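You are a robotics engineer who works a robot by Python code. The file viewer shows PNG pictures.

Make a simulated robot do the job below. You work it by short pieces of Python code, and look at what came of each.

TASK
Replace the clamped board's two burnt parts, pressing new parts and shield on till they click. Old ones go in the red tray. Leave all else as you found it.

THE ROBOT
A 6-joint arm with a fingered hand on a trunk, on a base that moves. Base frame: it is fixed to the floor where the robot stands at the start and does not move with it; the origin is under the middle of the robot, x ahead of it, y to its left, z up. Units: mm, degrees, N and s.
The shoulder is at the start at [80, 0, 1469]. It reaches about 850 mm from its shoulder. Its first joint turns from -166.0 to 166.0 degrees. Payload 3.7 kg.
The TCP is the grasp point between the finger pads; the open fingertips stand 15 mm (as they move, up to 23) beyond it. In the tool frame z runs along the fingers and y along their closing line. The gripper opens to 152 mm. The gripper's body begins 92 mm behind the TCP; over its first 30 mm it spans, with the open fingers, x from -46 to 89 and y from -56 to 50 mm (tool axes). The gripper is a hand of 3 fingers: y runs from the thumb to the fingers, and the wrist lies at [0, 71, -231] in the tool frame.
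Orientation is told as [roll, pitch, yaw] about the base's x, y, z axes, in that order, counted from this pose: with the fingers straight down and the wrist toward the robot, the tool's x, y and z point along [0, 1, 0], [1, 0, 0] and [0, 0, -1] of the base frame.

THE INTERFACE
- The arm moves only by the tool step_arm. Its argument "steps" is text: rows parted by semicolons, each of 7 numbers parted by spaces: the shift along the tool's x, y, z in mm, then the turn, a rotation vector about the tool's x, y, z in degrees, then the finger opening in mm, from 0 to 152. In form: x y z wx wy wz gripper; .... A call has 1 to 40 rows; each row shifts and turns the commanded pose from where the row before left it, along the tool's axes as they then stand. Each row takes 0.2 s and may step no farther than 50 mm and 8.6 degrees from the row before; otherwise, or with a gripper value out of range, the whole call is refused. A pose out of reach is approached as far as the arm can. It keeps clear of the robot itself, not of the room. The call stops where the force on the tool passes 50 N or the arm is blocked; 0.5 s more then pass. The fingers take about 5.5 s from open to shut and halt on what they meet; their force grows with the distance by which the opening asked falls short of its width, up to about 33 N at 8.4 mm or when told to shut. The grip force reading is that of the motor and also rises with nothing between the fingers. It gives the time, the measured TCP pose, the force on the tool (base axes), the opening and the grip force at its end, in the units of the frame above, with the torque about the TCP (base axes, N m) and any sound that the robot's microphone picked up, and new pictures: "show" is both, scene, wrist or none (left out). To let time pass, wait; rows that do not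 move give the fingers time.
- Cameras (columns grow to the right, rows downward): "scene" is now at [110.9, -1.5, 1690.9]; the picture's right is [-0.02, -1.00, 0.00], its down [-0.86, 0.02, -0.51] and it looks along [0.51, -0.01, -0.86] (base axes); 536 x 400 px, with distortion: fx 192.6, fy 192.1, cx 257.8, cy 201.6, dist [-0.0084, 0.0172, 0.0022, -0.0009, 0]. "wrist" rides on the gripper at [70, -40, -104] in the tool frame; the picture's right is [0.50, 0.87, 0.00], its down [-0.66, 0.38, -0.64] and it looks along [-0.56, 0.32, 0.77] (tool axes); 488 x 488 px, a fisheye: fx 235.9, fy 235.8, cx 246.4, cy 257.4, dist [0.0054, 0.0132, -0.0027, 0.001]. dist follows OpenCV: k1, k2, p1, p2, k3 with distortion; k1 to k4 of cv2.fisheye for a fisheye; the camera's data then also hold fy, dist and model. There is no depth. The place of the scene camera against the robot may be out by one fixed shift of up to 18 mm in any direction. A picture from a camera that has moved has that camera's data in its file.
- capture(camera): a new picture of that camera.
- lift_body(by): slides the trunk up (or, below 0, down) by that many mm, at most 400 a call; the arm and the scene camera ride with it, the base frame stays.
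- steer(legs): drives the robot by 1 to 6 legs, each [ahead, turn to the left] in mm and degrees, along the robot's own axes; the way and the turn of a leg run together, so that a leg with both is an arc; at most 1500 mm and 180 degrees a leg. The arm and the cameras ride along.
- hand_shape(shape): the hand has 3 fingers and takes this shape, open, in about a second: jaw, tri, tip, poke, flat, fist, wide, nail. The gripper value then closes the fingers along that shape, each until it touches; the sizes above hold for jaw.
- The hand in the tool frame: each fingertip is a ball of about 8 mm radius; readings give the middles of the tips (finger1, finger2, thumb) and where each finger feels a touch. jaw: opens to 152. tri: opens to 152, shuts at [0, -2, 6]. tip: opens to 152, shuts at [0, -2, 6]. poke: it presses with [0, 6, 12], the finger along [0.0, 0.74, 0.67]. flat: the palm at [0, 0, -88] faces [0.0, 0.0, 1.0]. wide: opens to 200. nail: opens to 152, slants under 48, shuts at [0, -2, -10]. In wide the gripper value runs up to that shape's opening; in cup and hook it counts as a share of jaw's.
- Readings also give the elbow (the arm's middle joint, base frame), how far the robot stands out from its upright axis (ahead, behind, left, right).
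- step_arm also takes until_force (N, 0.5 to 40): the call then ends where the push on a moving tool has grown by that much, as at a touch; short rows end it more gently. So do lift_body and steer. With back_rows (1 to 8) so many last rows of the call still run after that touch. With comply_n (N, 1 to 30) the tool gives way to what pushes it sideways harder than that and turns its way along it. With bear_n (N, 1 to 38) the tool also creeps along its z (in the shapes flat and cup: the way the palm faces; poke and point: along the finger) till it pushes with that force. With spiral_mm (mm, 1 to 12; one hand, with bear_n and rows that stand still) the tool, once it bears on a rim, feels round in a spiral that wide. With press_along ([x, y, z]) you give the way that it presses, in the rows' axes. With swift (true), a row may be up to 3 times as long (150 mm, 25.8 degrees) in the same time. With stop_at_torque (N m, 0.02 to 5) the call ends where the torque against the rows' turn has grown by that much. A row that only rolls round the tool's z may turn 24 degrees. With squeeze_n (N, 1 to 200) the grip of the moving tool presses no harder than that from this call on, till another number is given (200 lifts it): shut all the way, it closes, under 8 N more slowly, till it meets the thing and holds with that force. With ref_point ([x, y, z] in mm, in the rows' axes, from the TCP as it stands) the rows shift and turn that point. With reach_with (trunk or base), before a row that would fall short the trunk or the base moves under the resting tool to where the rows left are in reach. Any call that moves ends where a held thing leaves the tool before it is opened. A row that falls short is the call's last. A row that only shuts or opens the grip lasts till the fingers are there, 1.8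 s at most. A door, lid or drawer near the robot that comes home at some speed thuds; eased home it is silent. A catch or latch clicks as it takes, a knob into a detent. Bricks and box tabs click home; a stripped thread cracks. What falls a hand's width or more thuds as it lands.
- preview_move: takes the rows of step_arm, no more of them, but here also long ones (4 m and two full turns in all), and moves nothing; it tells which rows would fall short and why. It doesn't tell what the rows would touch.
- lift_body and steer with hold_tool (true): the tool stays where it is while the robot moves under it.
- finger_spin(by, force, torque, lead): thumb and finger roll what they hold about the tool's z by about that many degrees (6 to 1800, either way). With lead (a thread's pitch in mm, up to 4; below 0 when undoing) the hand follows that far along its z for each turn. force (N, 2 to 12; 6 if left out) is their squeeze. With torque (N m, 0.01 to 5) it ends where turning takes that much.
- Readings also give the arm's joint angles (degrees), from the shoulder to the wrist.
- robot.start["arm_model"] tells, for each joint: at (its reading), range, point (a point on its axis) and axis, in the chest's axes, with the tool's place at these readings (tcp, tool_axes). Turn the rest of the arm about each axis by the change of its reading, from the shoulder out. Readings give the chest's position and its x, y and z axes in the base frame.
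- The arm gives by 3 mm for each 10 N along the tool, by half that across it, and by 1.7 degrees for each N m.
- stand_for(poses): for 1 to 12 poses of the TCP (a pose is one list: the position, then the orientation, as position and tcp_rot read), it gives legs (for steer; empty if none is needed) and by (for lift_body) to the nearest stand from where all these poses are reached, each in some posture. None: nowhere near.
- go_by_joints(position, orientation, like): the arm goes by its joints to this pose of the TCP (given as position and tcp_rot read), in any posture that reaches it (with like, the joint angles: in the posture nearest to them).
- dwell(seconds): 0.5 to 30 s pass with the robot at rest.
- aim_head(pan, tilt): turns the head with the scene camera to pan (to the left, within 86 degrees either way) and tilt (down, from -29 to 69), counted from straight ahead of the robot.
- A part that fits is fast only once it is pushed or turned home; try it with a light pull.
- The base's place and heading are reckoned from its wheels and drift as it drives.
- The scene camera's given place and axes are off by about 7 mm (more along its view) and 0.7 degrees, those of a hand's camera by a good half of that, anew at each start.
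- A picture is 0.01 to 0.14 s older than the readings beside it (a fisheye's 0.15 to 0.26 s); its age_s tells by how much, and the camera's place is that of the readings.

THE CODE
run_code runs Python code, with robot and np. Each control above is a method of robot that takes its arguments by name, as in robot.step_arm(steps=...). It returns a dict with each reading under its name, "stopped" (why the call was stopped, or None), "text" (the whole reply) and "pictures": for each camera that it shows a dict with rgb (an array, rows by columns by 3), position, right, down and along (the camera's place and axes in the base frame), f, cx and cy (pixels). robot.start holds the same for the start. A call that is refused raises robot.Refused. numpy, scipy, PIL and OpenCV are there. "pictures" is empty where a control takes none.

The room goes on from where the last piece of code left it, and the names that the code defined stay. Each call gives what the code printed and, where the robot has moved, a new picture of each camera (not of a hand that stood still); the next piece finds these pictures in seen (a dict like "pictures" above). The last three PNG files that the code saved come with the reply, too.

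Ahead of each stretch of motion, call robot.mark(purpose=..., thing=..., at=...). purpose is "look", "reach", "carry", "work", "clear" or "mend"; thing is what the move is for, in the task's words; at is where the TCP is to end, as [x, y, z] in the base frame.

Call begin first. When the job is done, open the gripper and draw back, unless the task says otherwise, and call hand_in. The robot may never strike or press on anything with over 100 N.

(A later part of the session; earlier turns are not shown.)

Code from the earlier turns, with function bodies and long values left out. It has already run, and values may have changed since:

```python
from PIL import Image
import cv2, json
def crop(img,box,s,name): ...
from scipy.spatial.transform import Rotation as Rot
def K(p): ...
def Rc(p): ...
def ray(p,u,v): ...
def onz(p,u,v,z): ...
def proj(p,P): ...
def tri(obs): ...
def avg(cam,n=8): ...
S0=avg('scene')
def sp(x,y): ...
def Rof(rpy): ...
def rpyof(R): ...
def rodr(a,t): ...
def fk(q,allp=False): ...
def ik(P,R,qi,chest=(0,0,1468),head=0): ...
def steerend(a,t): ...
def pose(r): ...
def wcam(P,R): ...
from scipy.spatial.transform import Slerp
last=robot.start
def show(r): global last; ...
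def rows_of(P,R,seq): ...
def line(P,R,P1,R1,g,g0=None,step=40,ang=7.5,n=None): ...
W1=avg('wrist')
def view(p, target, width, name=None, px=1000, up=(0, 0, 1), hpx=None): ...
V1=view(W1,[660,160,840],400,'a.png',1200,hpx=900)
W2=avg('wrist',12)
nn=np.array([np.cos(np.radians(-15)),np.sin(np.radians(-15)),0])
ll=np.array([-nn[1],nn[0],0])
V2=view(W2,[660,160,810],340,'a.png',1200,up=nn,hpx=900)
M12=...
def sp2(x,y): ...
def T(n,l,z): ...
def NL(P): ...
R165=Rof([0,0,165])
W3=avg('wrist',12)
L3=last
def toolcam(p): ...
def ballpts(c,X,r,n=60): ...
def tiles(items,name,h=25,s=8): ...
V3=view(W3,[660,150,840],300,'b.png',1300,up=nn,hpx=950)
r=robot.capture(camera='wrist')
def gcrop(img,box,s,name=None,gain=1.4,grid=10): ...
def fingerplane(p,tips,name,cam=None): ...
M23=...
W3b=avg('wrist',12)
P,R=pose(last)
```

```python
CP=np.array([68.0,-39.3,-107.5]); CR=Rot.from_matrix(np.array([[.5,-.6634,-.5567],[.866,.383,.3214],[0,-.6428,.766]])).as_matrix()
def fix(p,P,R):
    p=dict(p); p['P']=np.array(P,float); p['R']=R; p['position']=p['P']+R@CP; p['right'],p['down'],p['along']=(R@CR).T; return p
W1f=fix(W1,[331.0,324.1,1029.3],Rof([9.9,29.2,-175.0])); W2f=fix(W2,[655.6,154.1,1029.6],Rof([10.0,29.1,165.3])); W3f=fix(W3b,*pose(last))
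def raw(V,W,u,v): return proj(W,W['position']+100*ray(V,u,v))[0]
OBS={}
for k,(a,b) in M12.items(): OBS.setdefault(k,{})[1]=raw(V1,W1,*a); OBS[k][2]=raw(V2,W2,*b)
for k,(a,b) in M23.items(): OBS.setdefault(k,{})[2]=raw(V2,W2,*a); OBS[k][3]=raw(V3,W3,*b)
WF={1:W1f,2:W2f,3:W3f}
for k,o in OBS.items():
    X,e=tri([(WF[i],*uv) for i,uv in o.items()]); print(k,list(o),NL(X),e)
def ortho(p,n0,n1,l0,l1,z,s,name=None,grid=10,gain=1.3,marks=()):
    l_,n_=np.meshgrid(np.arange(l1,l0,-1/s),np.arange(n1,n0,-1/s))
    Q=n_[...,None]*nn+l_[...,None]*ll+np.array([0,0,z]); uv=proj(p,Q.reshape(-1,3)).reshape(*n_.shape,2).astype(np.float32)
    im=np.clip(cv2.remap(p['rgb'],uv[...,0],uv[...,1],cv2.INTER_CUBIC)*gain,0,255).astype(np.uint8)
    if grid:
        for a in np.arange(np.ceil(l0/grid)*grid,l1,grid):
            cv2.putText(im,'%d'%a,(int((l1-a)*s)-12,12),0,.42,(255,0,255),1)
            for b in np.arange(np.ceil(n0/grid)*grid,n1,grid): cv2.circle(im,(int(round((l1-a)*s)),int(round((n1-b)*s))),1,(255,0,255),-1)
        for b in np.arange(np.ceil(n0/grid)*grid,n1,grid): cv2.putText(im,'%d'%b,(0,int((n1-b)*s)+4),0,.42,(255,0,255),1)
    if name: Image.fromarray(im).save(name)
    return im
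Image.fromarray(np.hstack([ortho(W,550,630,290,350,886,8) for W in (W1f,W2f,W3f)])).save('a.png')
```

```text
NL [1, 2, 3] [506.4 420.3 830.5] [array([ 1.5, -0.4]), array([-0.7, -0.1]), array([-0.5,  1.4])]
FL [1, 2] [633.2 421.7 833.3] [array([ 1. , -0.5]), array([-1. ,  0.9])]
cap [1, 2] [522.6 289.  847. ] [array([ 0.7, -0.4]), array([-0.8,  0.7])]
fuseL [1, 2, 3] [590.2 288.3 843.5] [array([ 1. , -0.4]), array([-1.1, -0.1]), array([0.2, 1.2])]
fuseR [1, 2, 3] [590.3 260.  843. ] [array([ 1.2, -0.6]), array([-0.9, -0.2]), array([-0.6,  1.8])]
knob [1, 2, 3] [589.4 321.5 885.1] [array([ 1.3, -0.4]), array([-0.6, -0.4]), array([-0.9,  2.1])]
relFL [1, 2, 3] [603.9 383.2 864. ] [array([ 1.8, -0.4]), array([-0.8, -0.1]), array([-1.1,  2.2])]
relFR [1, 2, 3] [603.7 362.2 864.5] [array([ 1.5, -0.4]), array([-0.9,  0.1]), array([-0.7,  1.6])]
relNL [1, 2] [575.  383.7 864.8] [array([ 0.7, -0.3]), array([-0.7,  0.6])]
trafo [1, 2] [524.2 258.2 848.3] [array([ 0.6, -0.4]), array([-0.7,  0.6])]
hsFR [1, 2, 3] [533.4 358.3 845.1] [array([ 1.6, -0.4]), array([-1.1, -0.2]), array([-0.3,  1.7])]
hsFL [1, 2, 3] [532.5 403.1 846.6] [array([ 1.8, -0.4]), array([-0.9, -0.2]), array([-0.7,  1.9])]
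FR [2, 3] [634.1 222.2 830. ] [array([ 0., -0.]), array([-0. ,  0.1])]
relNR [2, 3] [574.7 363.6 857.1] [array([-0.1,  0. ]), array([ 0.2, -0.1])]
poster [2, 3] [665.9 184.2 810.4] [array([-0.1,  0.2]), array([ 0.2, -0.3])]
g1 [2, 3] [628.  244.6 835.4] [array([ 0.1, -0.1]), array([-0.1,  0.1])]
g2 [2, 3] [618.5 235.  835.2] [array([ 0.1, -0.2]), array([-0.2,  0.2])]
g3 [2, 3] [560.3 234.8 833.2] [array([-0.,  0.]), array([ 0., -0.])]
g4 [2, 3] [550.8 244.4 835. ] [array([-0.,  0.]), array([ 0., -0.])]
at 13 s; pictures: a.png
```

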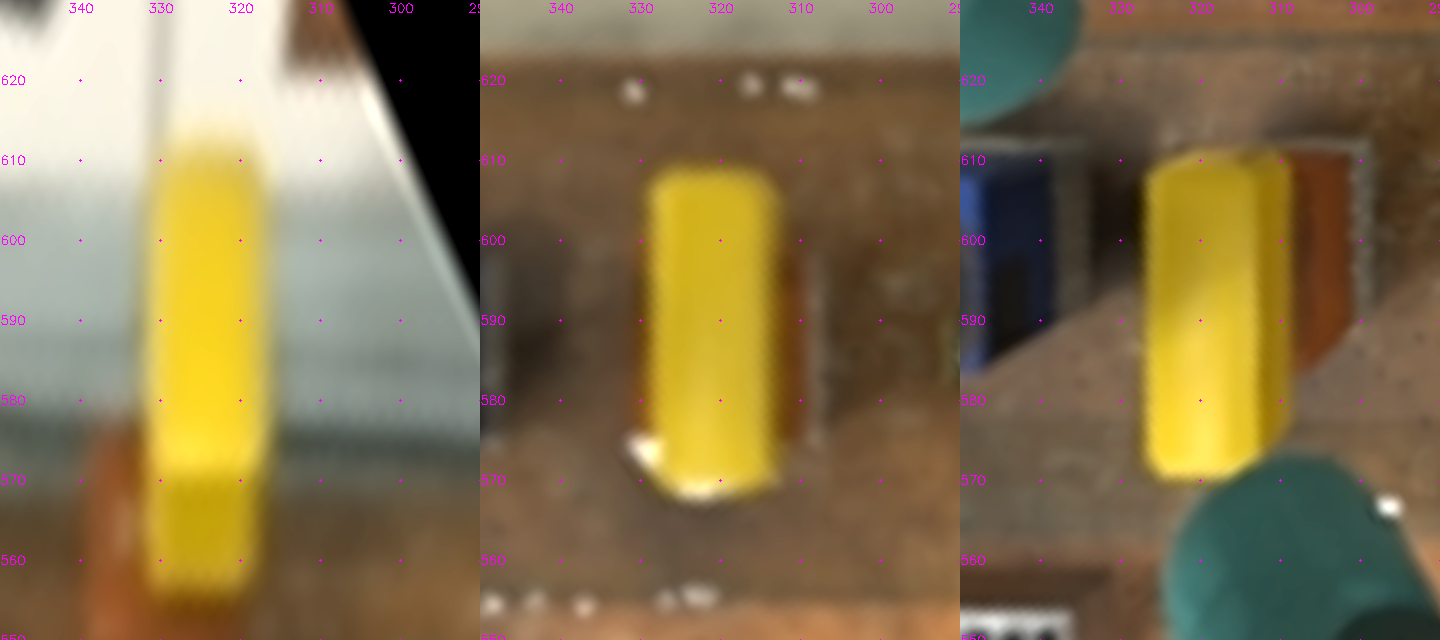

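```python
def go(seq,still=2,**kw):
    P,R=pose(last); seq=list(seq)+[seq[-1]]*still
    r=show(robot.step_arm(steps=rows_of(P,R,seq),**kw)); print('NL',NL(np.array(r['position']))); return r
def shot(n=10): return fix(avg('wrist',n),*pose(last))
P,R=pose(last)
tgt=T(599.7,321.5,893)
robot.mark(purpose='reach',thing='shield',at=T(599.7,321.5,884).tolist())
go(line(P,R,tgt,R165,36,g0=42,n=5),still=3)
W4=shot(); gcrop(W4['rgb'],(130,140,370,330),6,'a.png')
Image.fromarray(np.hstack([ortho(W,550,630,290,350,882,8) for W in (W2f,W3f,W4)])).save('b.png')
```

```text
stopped: None | time_s: 14.7 | position: [661.8, 155.6, 893.1] | tcp_rot: [0.0, 0.1, 165.2] | ft_force: [-0.5, -0.1, -0.4] | mean force: [-0.04, -0.12, -0.3] | ft_torque: [0.0, 0.0, 0.0] | gripper_width: 34.2 | gripper_force: 0.0 | shape: jaw | fingertips: [[21.7, 13.3, 6.0], [-21.8, 12.9, 6.7], [0.2, -25.9, 6.4]] | joint angles: [-59.8, 12.5, 0.0, 81.0, -33.8, -71.2, -120.3] | joints allow a turn about the tool's z of: [300.0, -40.0] | robot x, y, heading: [233.4, -37.8, -19.6] | chest position: [233.7, -39.9, 1468.9]
NL [599.  321.6 893.1]
at 15 s; pictures: scene, wrist, a.png, b.png
```

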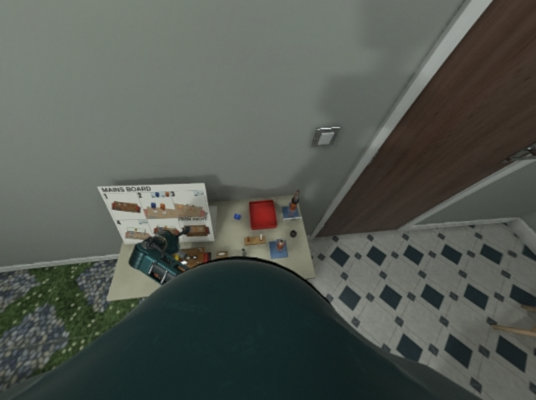

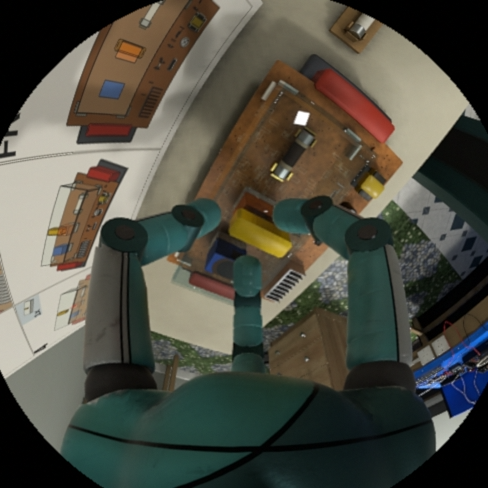

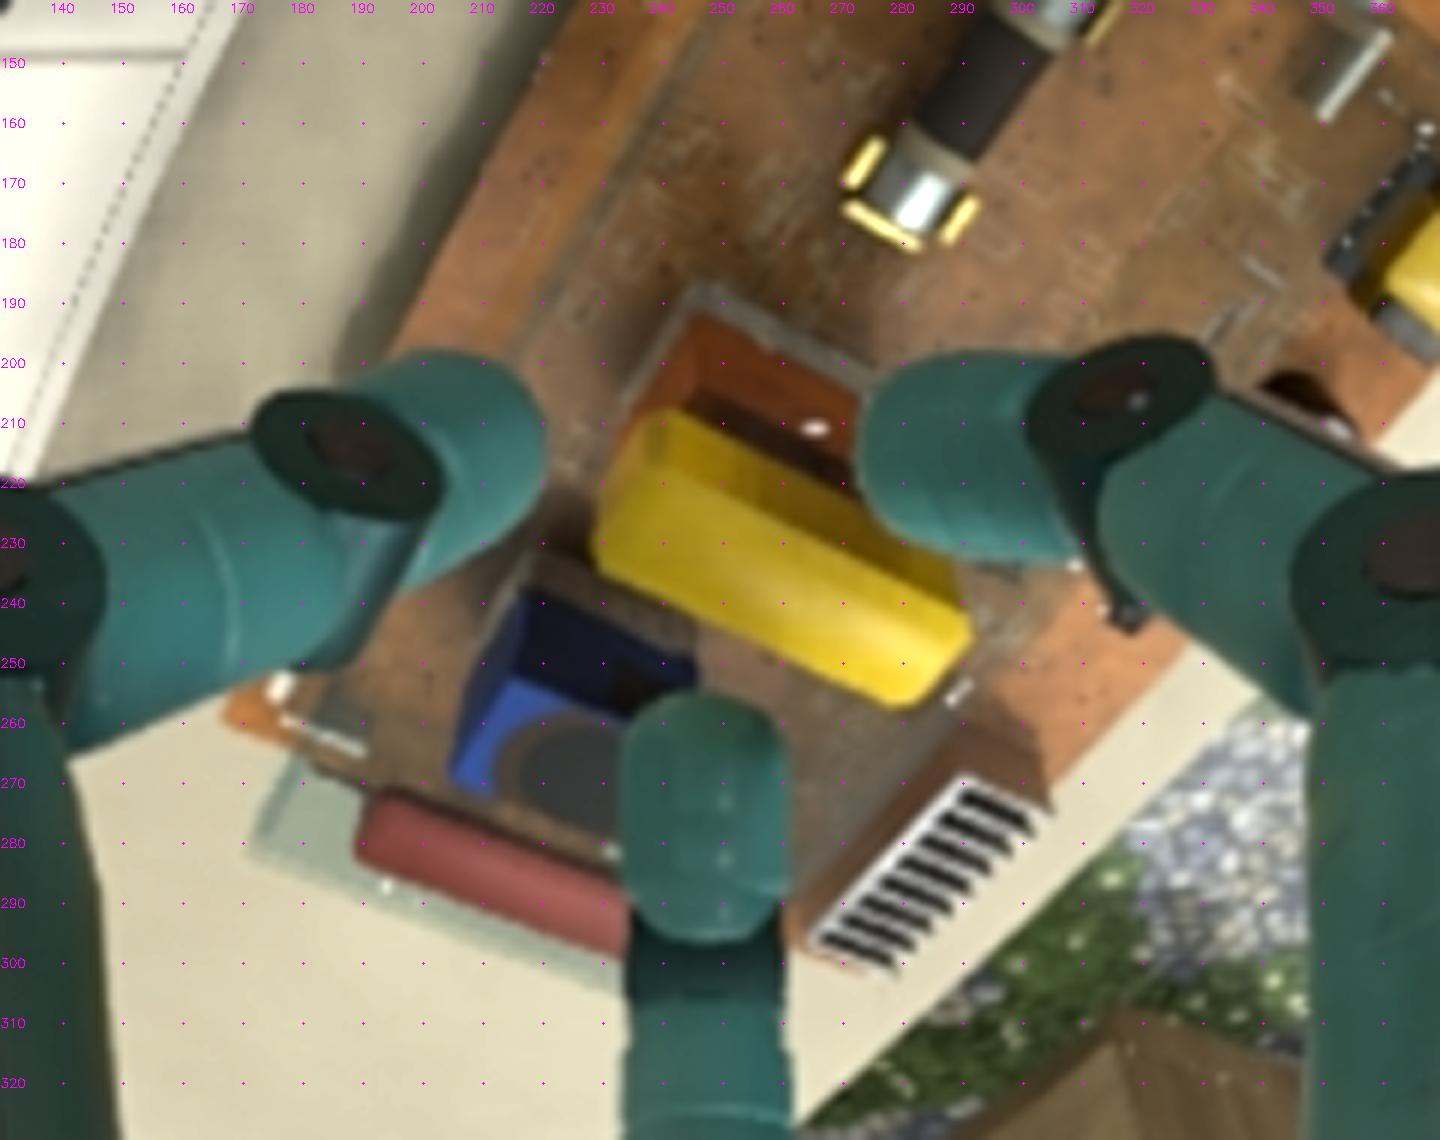

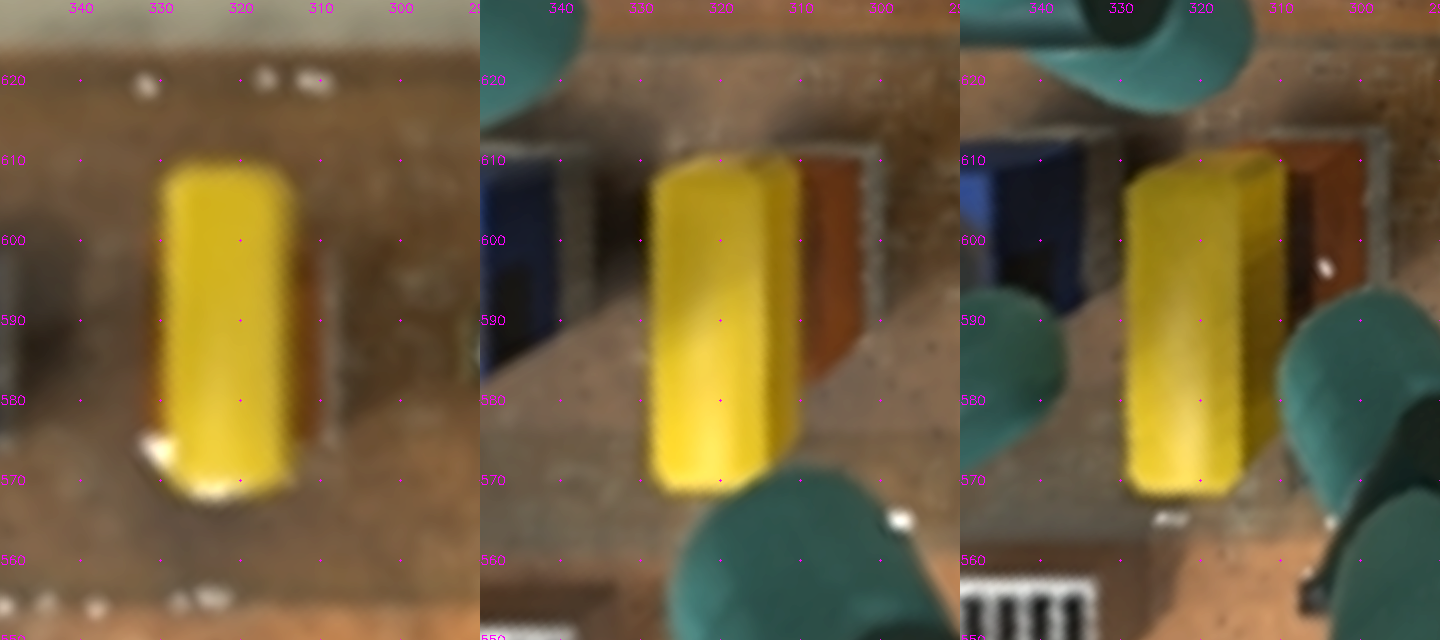

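```python
P,R=pose(last)
tgt=T(599.3,322,881)
go(line(P,R,tgt,R165,36,n=8),still=0,until_force=2.0)
```

```text
stopped: stopped in row 8: the force on the tool changed by as much as was asked; the commanded pose now lies on the row's line, as far along as the tool got | time_s: 16.9 | position: [663.5, 156.0, 884.5] | tcp_rot: [-0.2, -0.2, 164.9] | ft_force: [1.1, 0.5, 0.7] | ft_torque: [-0.02, -0.01, 0.02] | gripper_width: 34.9 | gripper_force: 0.0 | shape: jaw | fingertips: [[21.7, 13.3, 6.0], [-21.8, 12.9, 6.7], [0.2, -25.9, 6.4]] | touch: [[22.4, 9.6, 15.3], None, None] | joint angles: [-59.7, 12.8, 0.0, 78.6, -33.9, -69.6, -119.0] | joints allow a turn about the tool's z of: [300.0, -40.0] | robot x, y, heading: [233.5, -37.8, -19.6] | chest position: [233.9, -39.7, 1468.9] | stopped in row 8: the force on the tool changed by as much as was asked; the commanded pose now lies on the row's line, as far along as the tool got
NL [600.5 322.4 884.5]
at 17 s; pictures: scene, wrist
```

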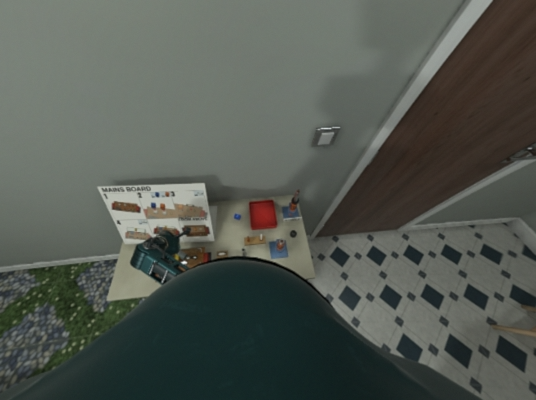

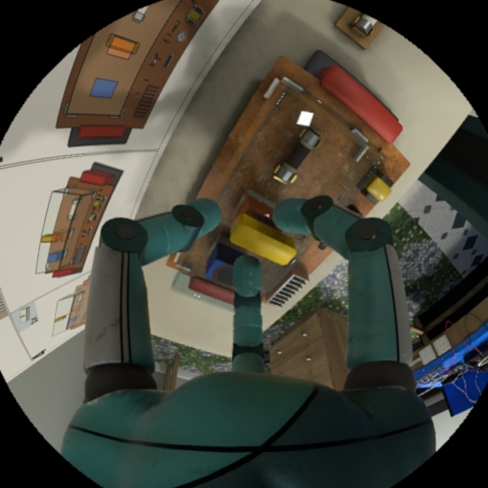

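```python
robot.mark(purpose='work',thing='shield',at=T(599.5,322,885).tolist())
r=show(robot.step_arm(steps='0.3 1 -0.6 0 0 0 0; 0 0 0 0 0 0 0; 0 0 0 0 0 0 0; 0 0 0 0 0 0 0; 0 0 0 0 0 0 0; 0 0 0 0 0 0 0; 0 0 0 0 0 0 0',squeeze_n=25))
W5=shot(); gcrop(W5['rgb'],(130,140,370,330),6,'a.png'); print(NL(W5['P']))
```

```text
stopped: None | time_s: 19.5 | position: [660.1, 156.1, 887.5] | tcp_rot: [-0.2, -0.2, 164.9] | ft_force: [0.3, -0.3, 0.2] | mean force: [0.95, -0.13, 0.07] | ft_torque: [-0.02, 0.02, -0.02] | gripper_width: 20.7 | gripper_force: 25.7 | shape: jaw | fingertips: [[11.8, 6.6, 4.7], [-13.0, 6.5, 5.3], [-0.7, -15.0, 2.9]] | touch: [[6.2, 6.8, 4.7], [-7.3, 6.5, 4.6], [0.7, -10.2, 3.1]] | joint angles: [-60.0, 12.5, 0.0, 79.4, -33.9, -70.1, -119.1] | joints allow a turn about the tool's z of: [300.0, -40.0] | robot x, y, heading: [233.4, -37.8, -19.6] | chest position: [233.4, -39.8, 1469.0] | heard: pop
[597.2 321.6 887.5]
at 19 s; pictures: scene, wrist, a.png
```

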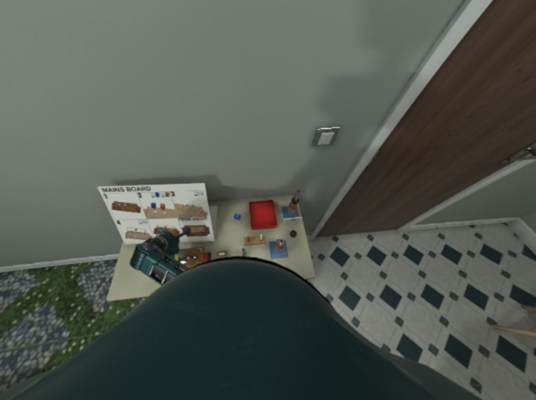

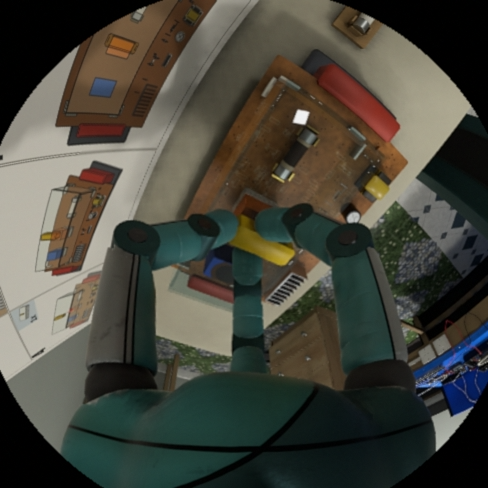

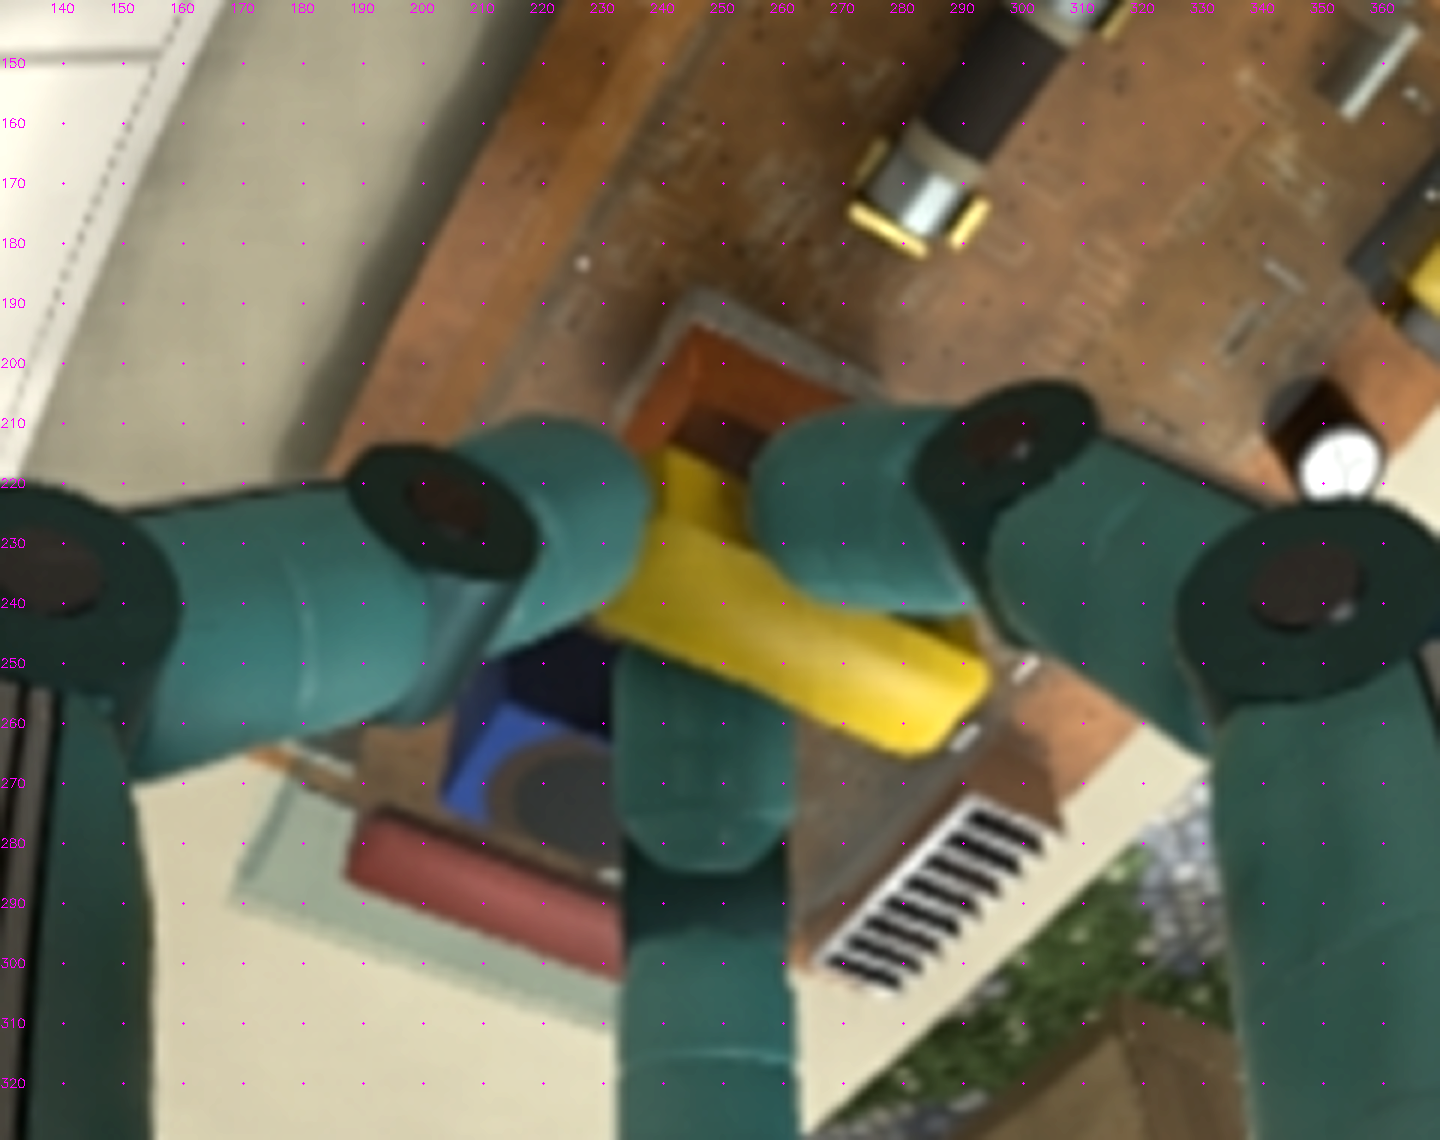

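```python
L5=last
Image.fromarray(np.vstack([ortho(W,430,900,-250,640,810,1.6,grid=50) for W in (W2f,S0)])).save('a.png')
CH=np.array(last['chest position']); HD=-19.6
for pos,yaw in [(T(530,90,865),165),(T(530,90,945),165),(T(525,60,865),165),(T(525,60,945),165),(T(525,30,865),165),(T(525,30,945),165),(T(560,500,865),165),(T(560,500,865),255),(T(560,500,945),255),(T(590,274,850),75),(T(590,274,890),75),(T(600,150,835),75),(T(600,150,890),75),(T(590,274,850),135),(T(590,274,850),195),(T(600,150,835),135),(T(590,372,860),165)]:
    print(NL(pos),yaw,*ik(pos,Rof([0,0,yaw]),last['joint angles'],CH,HD))
```

```text
[530.  90. 865.] 165 [ -32.   -22.5    0.   110.4  -21.7  -53.2 -145. ] 2.510385169509058e-13
[530.  90. 945.] 165 [ -32.   -22.8    0.   128.   -18.4  -69.5 -151.7] 3.807091906328614e-13
[525.  60. 865.] 165 [ -22.4  -25.2    0.   112.   -15.   -49.1 -156.2] 4.96014259506416e-13
[525.  60. 945.] 165 [ -22.4  -25.8    0.   129.7  -12.4  -65.8 -161. ] 1.516456809955344e-13
[525.  30. 865.] 165 [ -10.6  -26.2    0.   112.5   -5.3  -46.6 -171.8] 6.899516525768275e-13
[525.  30. 945.] 165 [ -11.7  -26.9    0.   130.3   -5.6  -63.7 -172. ] 1.9460334435485795
[560. 500. 865.] 165 [-74.4  47.2   0.   13.5 -48.3 -51.8 -81.9] 21.493577430871984
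[560. 500. 865.] 255 [ -73.4   48.4    0.     2.   -24.6   -7.5 -172. ] 63.77431587696678
[560. 500. 945.] 255 [ -75.1   57.1    0.     2.   -21.4  -24.  -172. ] 85.44379113584185
[590. 274. 850.] 75 [ -54.8   26.5    0.    49.1  -25.5 -106.8  -40.4] 1.2474674277246933e-13
[590. 274. 890.] 75 [ -54.6   24.2    0.    61.3  -27.3 -115.   -45.6] 5.807841406383524
[600. 150. 835.] 75 [ -40.4   10.6    0.    70.6  -32.6 -104.8  -56. ] 2.4829101018821706e-13
[600. 150. 890.] 75 [ -40.3    8.8    0.    85.2  -35.2 -115.   -63.6] 1.3028769028755596
[590. 274. 850.] 135 [-58.6  12.2   0.   71.8 -40.3 -81.5 -90.7] 1.7183510833274888e-13
[590. 274. 850.] 195 [ -50.9    2.4    0.    84.6  -13.9  -48.9 -158.2] 6.325081475758358e-13
[600. 150. 835.] 135 [ -41.9   -1.9    0.    86.1  -38.8  -71.1 -104.1] 2.8073256681091747e-13
[590. 372. 860.] 165 [ -64.8   21.4    0.    60.1  -38.2  -64.6 -108.1] 4.906697749199526e-13
at 19 s; pictures: a.png
```

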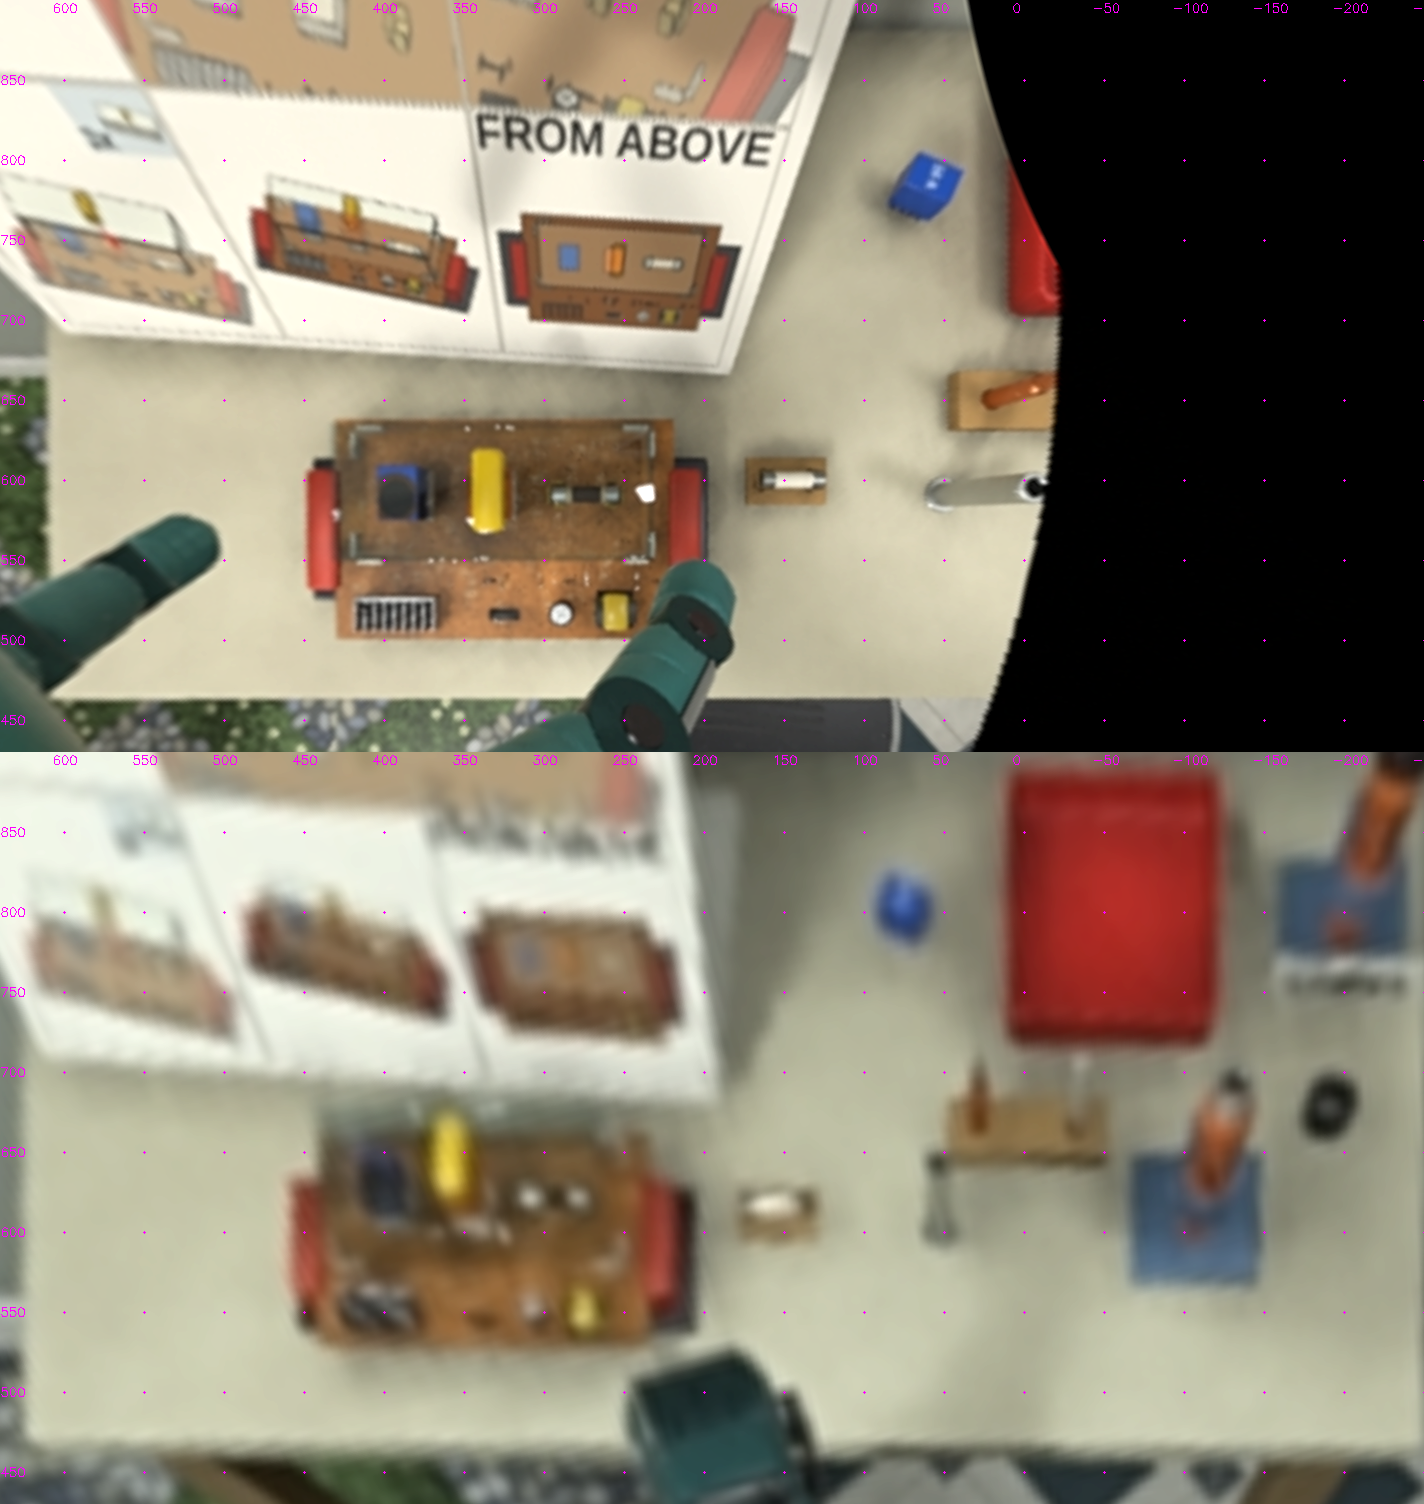

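```python
P,R=pose(last)
robot.mark(purpose='carry',thing='shield',at=T(523,98,865).tolist())
seq=[(T(598.5,322,z),R165,0) for z in (890,894,900,908,918,928,936,942)]
go(seq,still=3)
W6=shot(); L6=last; gcrop(W6['rgb'],(100,30,440,340),4,'a.png',grid=20);
```

```text
stopped: None | time_s: 22.8 | position: [662.4, 156.5, 940.1] | tcp_rot: [-0.2, -0.2, 164.9] | ft_force: [-0.4, 0.0, -0.8] | mean force: [-0.06, 0.06, -0.97] | ft_torque: [0.02, -0.01, 0.03] | gripper_width: 19.0 | gripper_force: 25.2 | shape: jaw | fingertips: [[11.8, 6.6, 4.7], [-13.0, 6.5, 5.3], [0.1, -11.8, 2.9]] | touch: [[6.6, 6.8, 4.5], [-6.9, 7.6, 5.2], [0.1, -7.3, 2.6]] | joint angles: [-59.7, 12.7, 0.0, 90.8, -32.2, -79.7, -125.7] | joints allow a turn about the tool's z of: [60.0, -40.0] | robot x, y, heading: [233.4, -37.8, -19.6] | chest position: [234.0, -39.7, 1468.9]
NL [599.3 322.6 940.1]
at 23 s; pictures: scene, wrist, a.png
```

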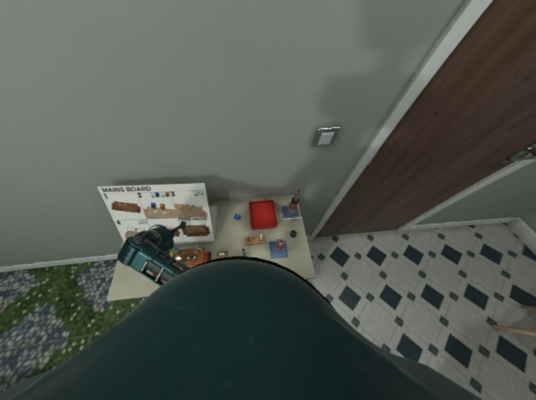

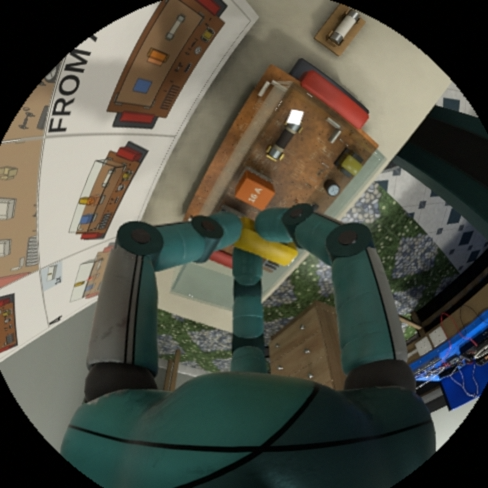

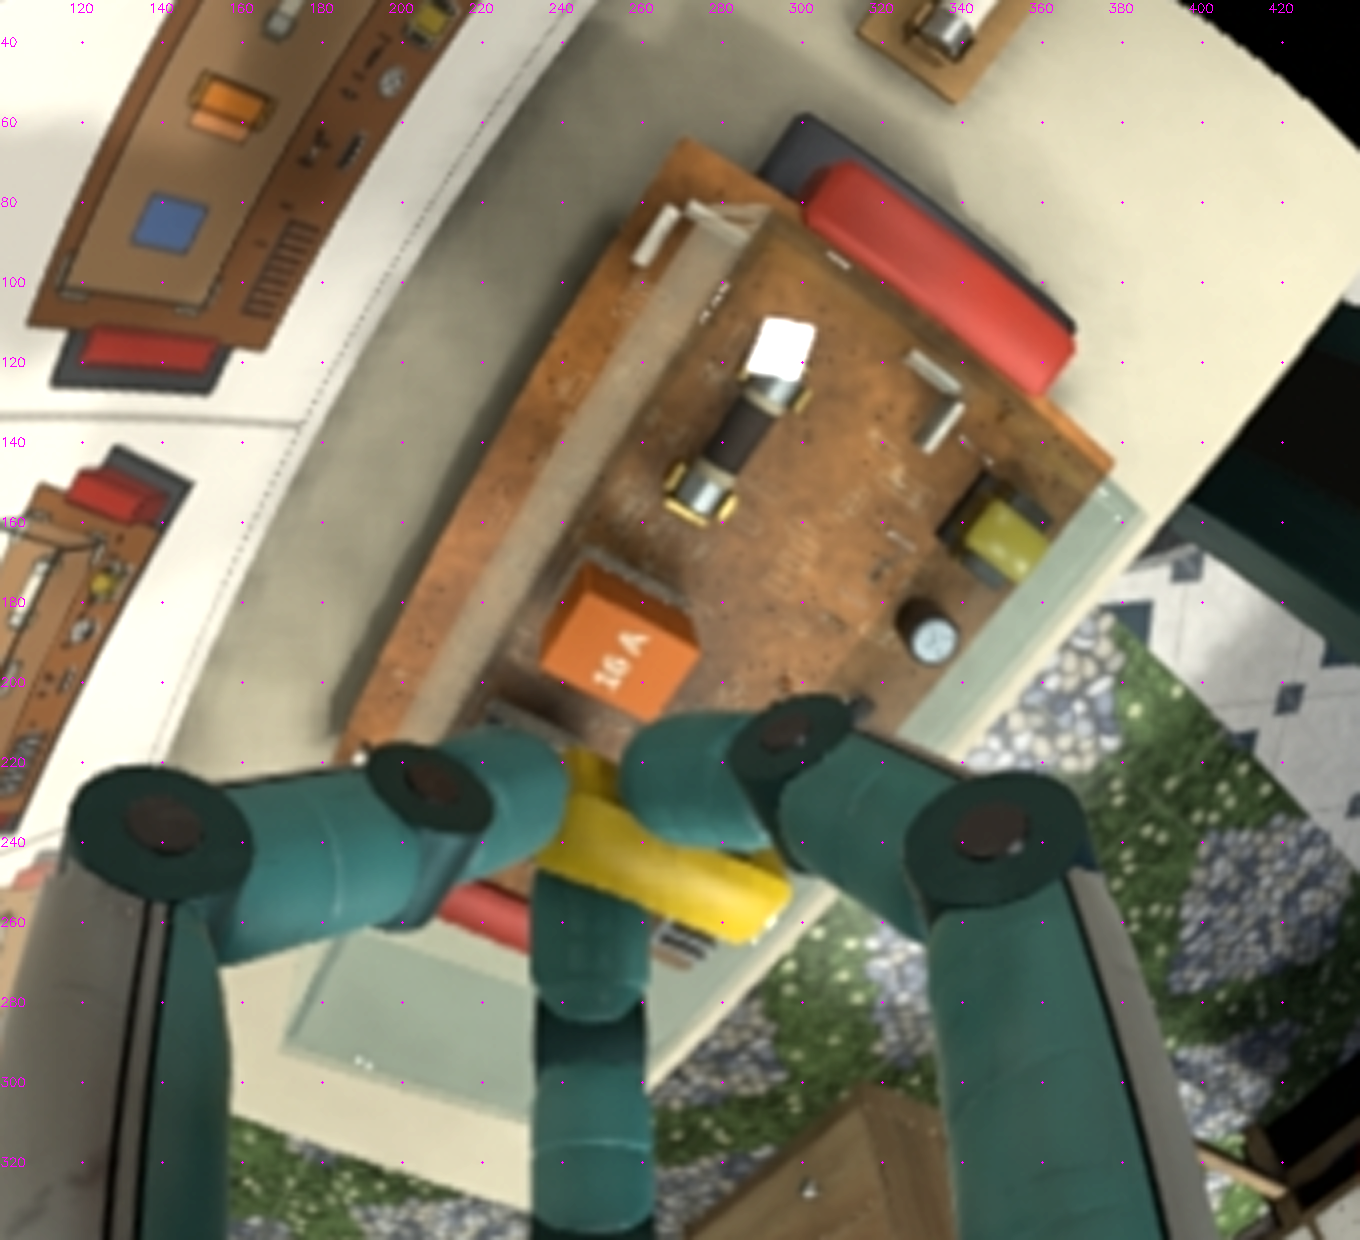

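```python
from scipy.interpolate import splprep, splev, PchipInterpolator
def curve(wps,g,g0=None,step=28,ang=6.5,nmin=3,gfrac=1.0):
    # wps: list of (P,R); smooth path from the present pose, eased at both ends
    P,R=pose(last); Ps=np.array([P]+[np.array(w[0],float) for w in wps]); Rs=Rot.from_matrix([R]+[w[1] for w in wps])
    d=[max(np.linalg.norm(Ps[i+1]-Ps[i])/step,np.degrees((Rs[i].inv()*Rs[i+1]).magnitude())/ang,1e-3) for i in range(len(wps))]
    s=np.r_[0,np.cumsum(d)]; n=int(max(nmin,np.ceil(s[-1]*1.3))); t=np.arange(1,n+1)/n; u=np.clip((.4*t+.6*(3*t*t-2*t**3))*s[-1],0,s[-1])
    pi=PchipInterpolator(s,Ps); sl=Slerp(s,Rs)
    return [(pi(a),sl(a).as_matrix(),g if g0 is None else g0+(g-g0)*min(1,b/gfrac)) for a,b in zip(u,t)]
seq=curve([(T(545,220,940),R165),(T(527,108,922),R165),(T(527,98,878),R165)],0)
for s in seq: print(NL(s[0]))
go(seq,still=3)
W7=shot(); gcrop(W7['rgb'],(0,0,488,400),3,'a.png',grid=20);
```

```text
[592.4 313.1 940.1]
[583.  299.1 940.1]
[572.2 281.4 940.1]
[561.1 260.5 940.1]
[551.  237.3 940. ]
[542.8 212.1 939.9]
[536.1 181.3 938.1]
[531.2 149.5 934.4]
[528.2 123.8 929.1]
[527.  109.  922.8]
[526.9 102.5 910.2]
[527.   99.  891.9]
[527.  98. 878.]
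stopped: None | time_s: 26.5 | position: [535.3, -43.7, 878.1] | tcp_rot: [0.3, 0.3, 164.8] | ft_force: [-0.4, -1.2, -0.9] | mean force: [0.09, -0.35, -1.37] | ft_torque: [-0.03, -0.01, 0.0] | gripper_width: 18.9 | gripper_force: 25.3 | shape: jaw | fingertips: [[11.8, 6.6, 4.7], [-13.0, 6.5, 5.3], [0.1, -11.8, 2.9]] | touch: [[6.7, 6.7, 4.5], [-6.5, 7.4, 5.0], [-0.1, -7.7, 2.8]] | joint angles: [-34.5, -22.9, 0.0, 113.4, -22.9, -56.5, -143.4] | joints allow a turn about the tool's z of: [90.0, 0.0] | robot x, y, heading: [233.4, -37.8, -19.6] | chest position: [233.8, -39.9, 1468.9]
NL [528.4  96.3 878.1]
at 27 s; pictures: scene, wrist, a.png
```

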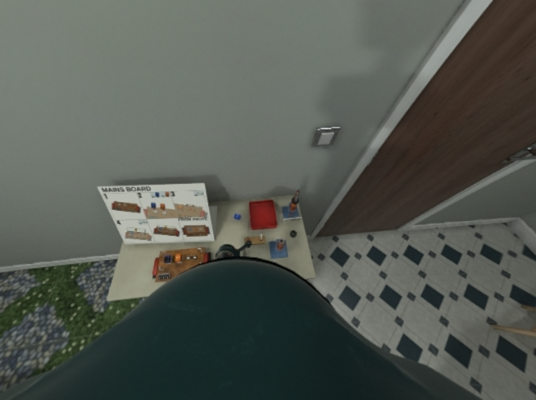

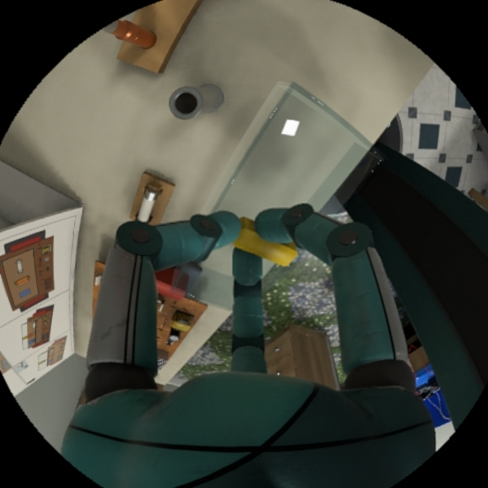

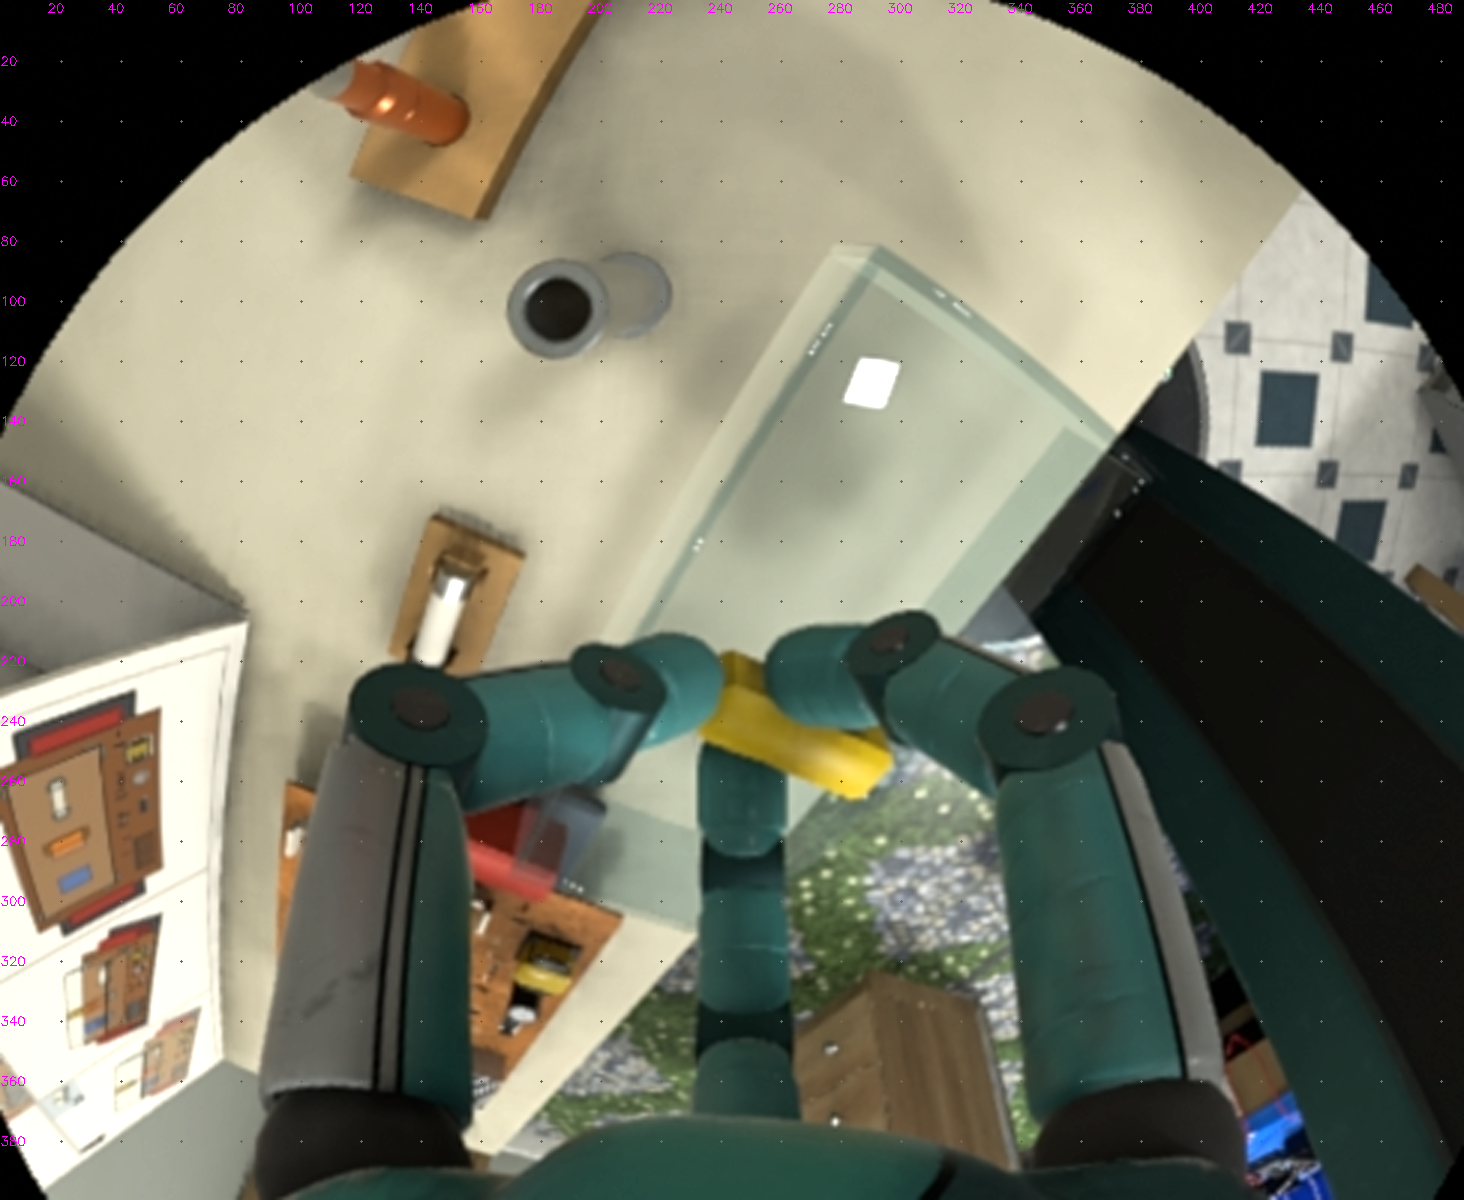

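```python
P,R=pose(last)
go(line(P,R,T(528.4,96.3,856),R165,0,n=8),still=0,until_force=2.5)
W8=shot(); L8=last
```

```text
stopped: None | time_s: 28.6 | position: [535.6, -43.4, 856.7] | tcp_rot: [-0.4, -0.2, 165.4] | ft_force: [0.3, -0.5, -1.0] | ft_torque: [-0.01, -0.01, -0.02] | gripper_width: 18.9 | gripper_force: 24.6 | shape: jaw | fingertips: [[11.8, 6.6, 4.7], [-13.0, 6.5, 5.3], [0.0, -13.4, 2.9]] | touch: [[7.4, 6.2, 4.8], [-7.1, 6.4, 4.6], [0.3, -8.1, 3.3]] | joint angles: [-33.7, -22.2, 0.0, 108.2, -22.5, -52.0, -142.8] | joints allow a turn about the tool's z of: [100.0, 0.0] | robot x, y, heading: [233.4, -37.8, -19.6] | chest position: [233.8, -40.0, 1469.0]
NL [528.6  96.7 856.7]
at 29 s; pictures: scene, wrist
```

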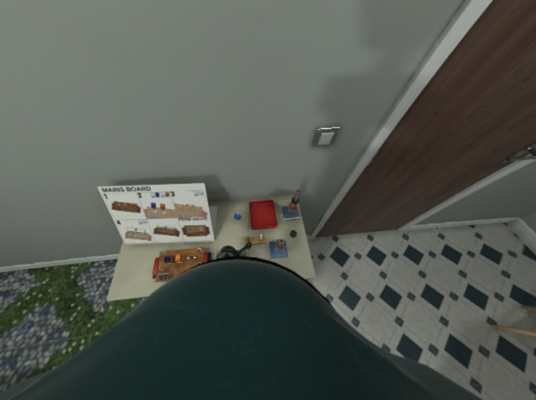

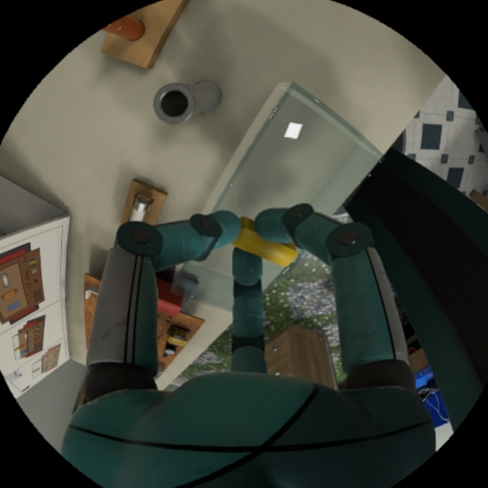

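```python
Image.fromarray(np.vstack([np.hstack([ortho(W,570,690,30,210,805,4) for W in ws]) for ws in ((W2f,W3f),(W7,W8))])).save('a.png')
print(tri([(W2f,*OBS['poster'][2]),(W3f,*OBS['poster'][3]),(W7,82.5,206.5)]))
```

```text
(array([691.4,   4.1, 805.4]), [array([0.2, 0.4]), array([-0.2, -0.5]), array([-0.1,  0. ])])
at 29 s; pictures: a.png
```

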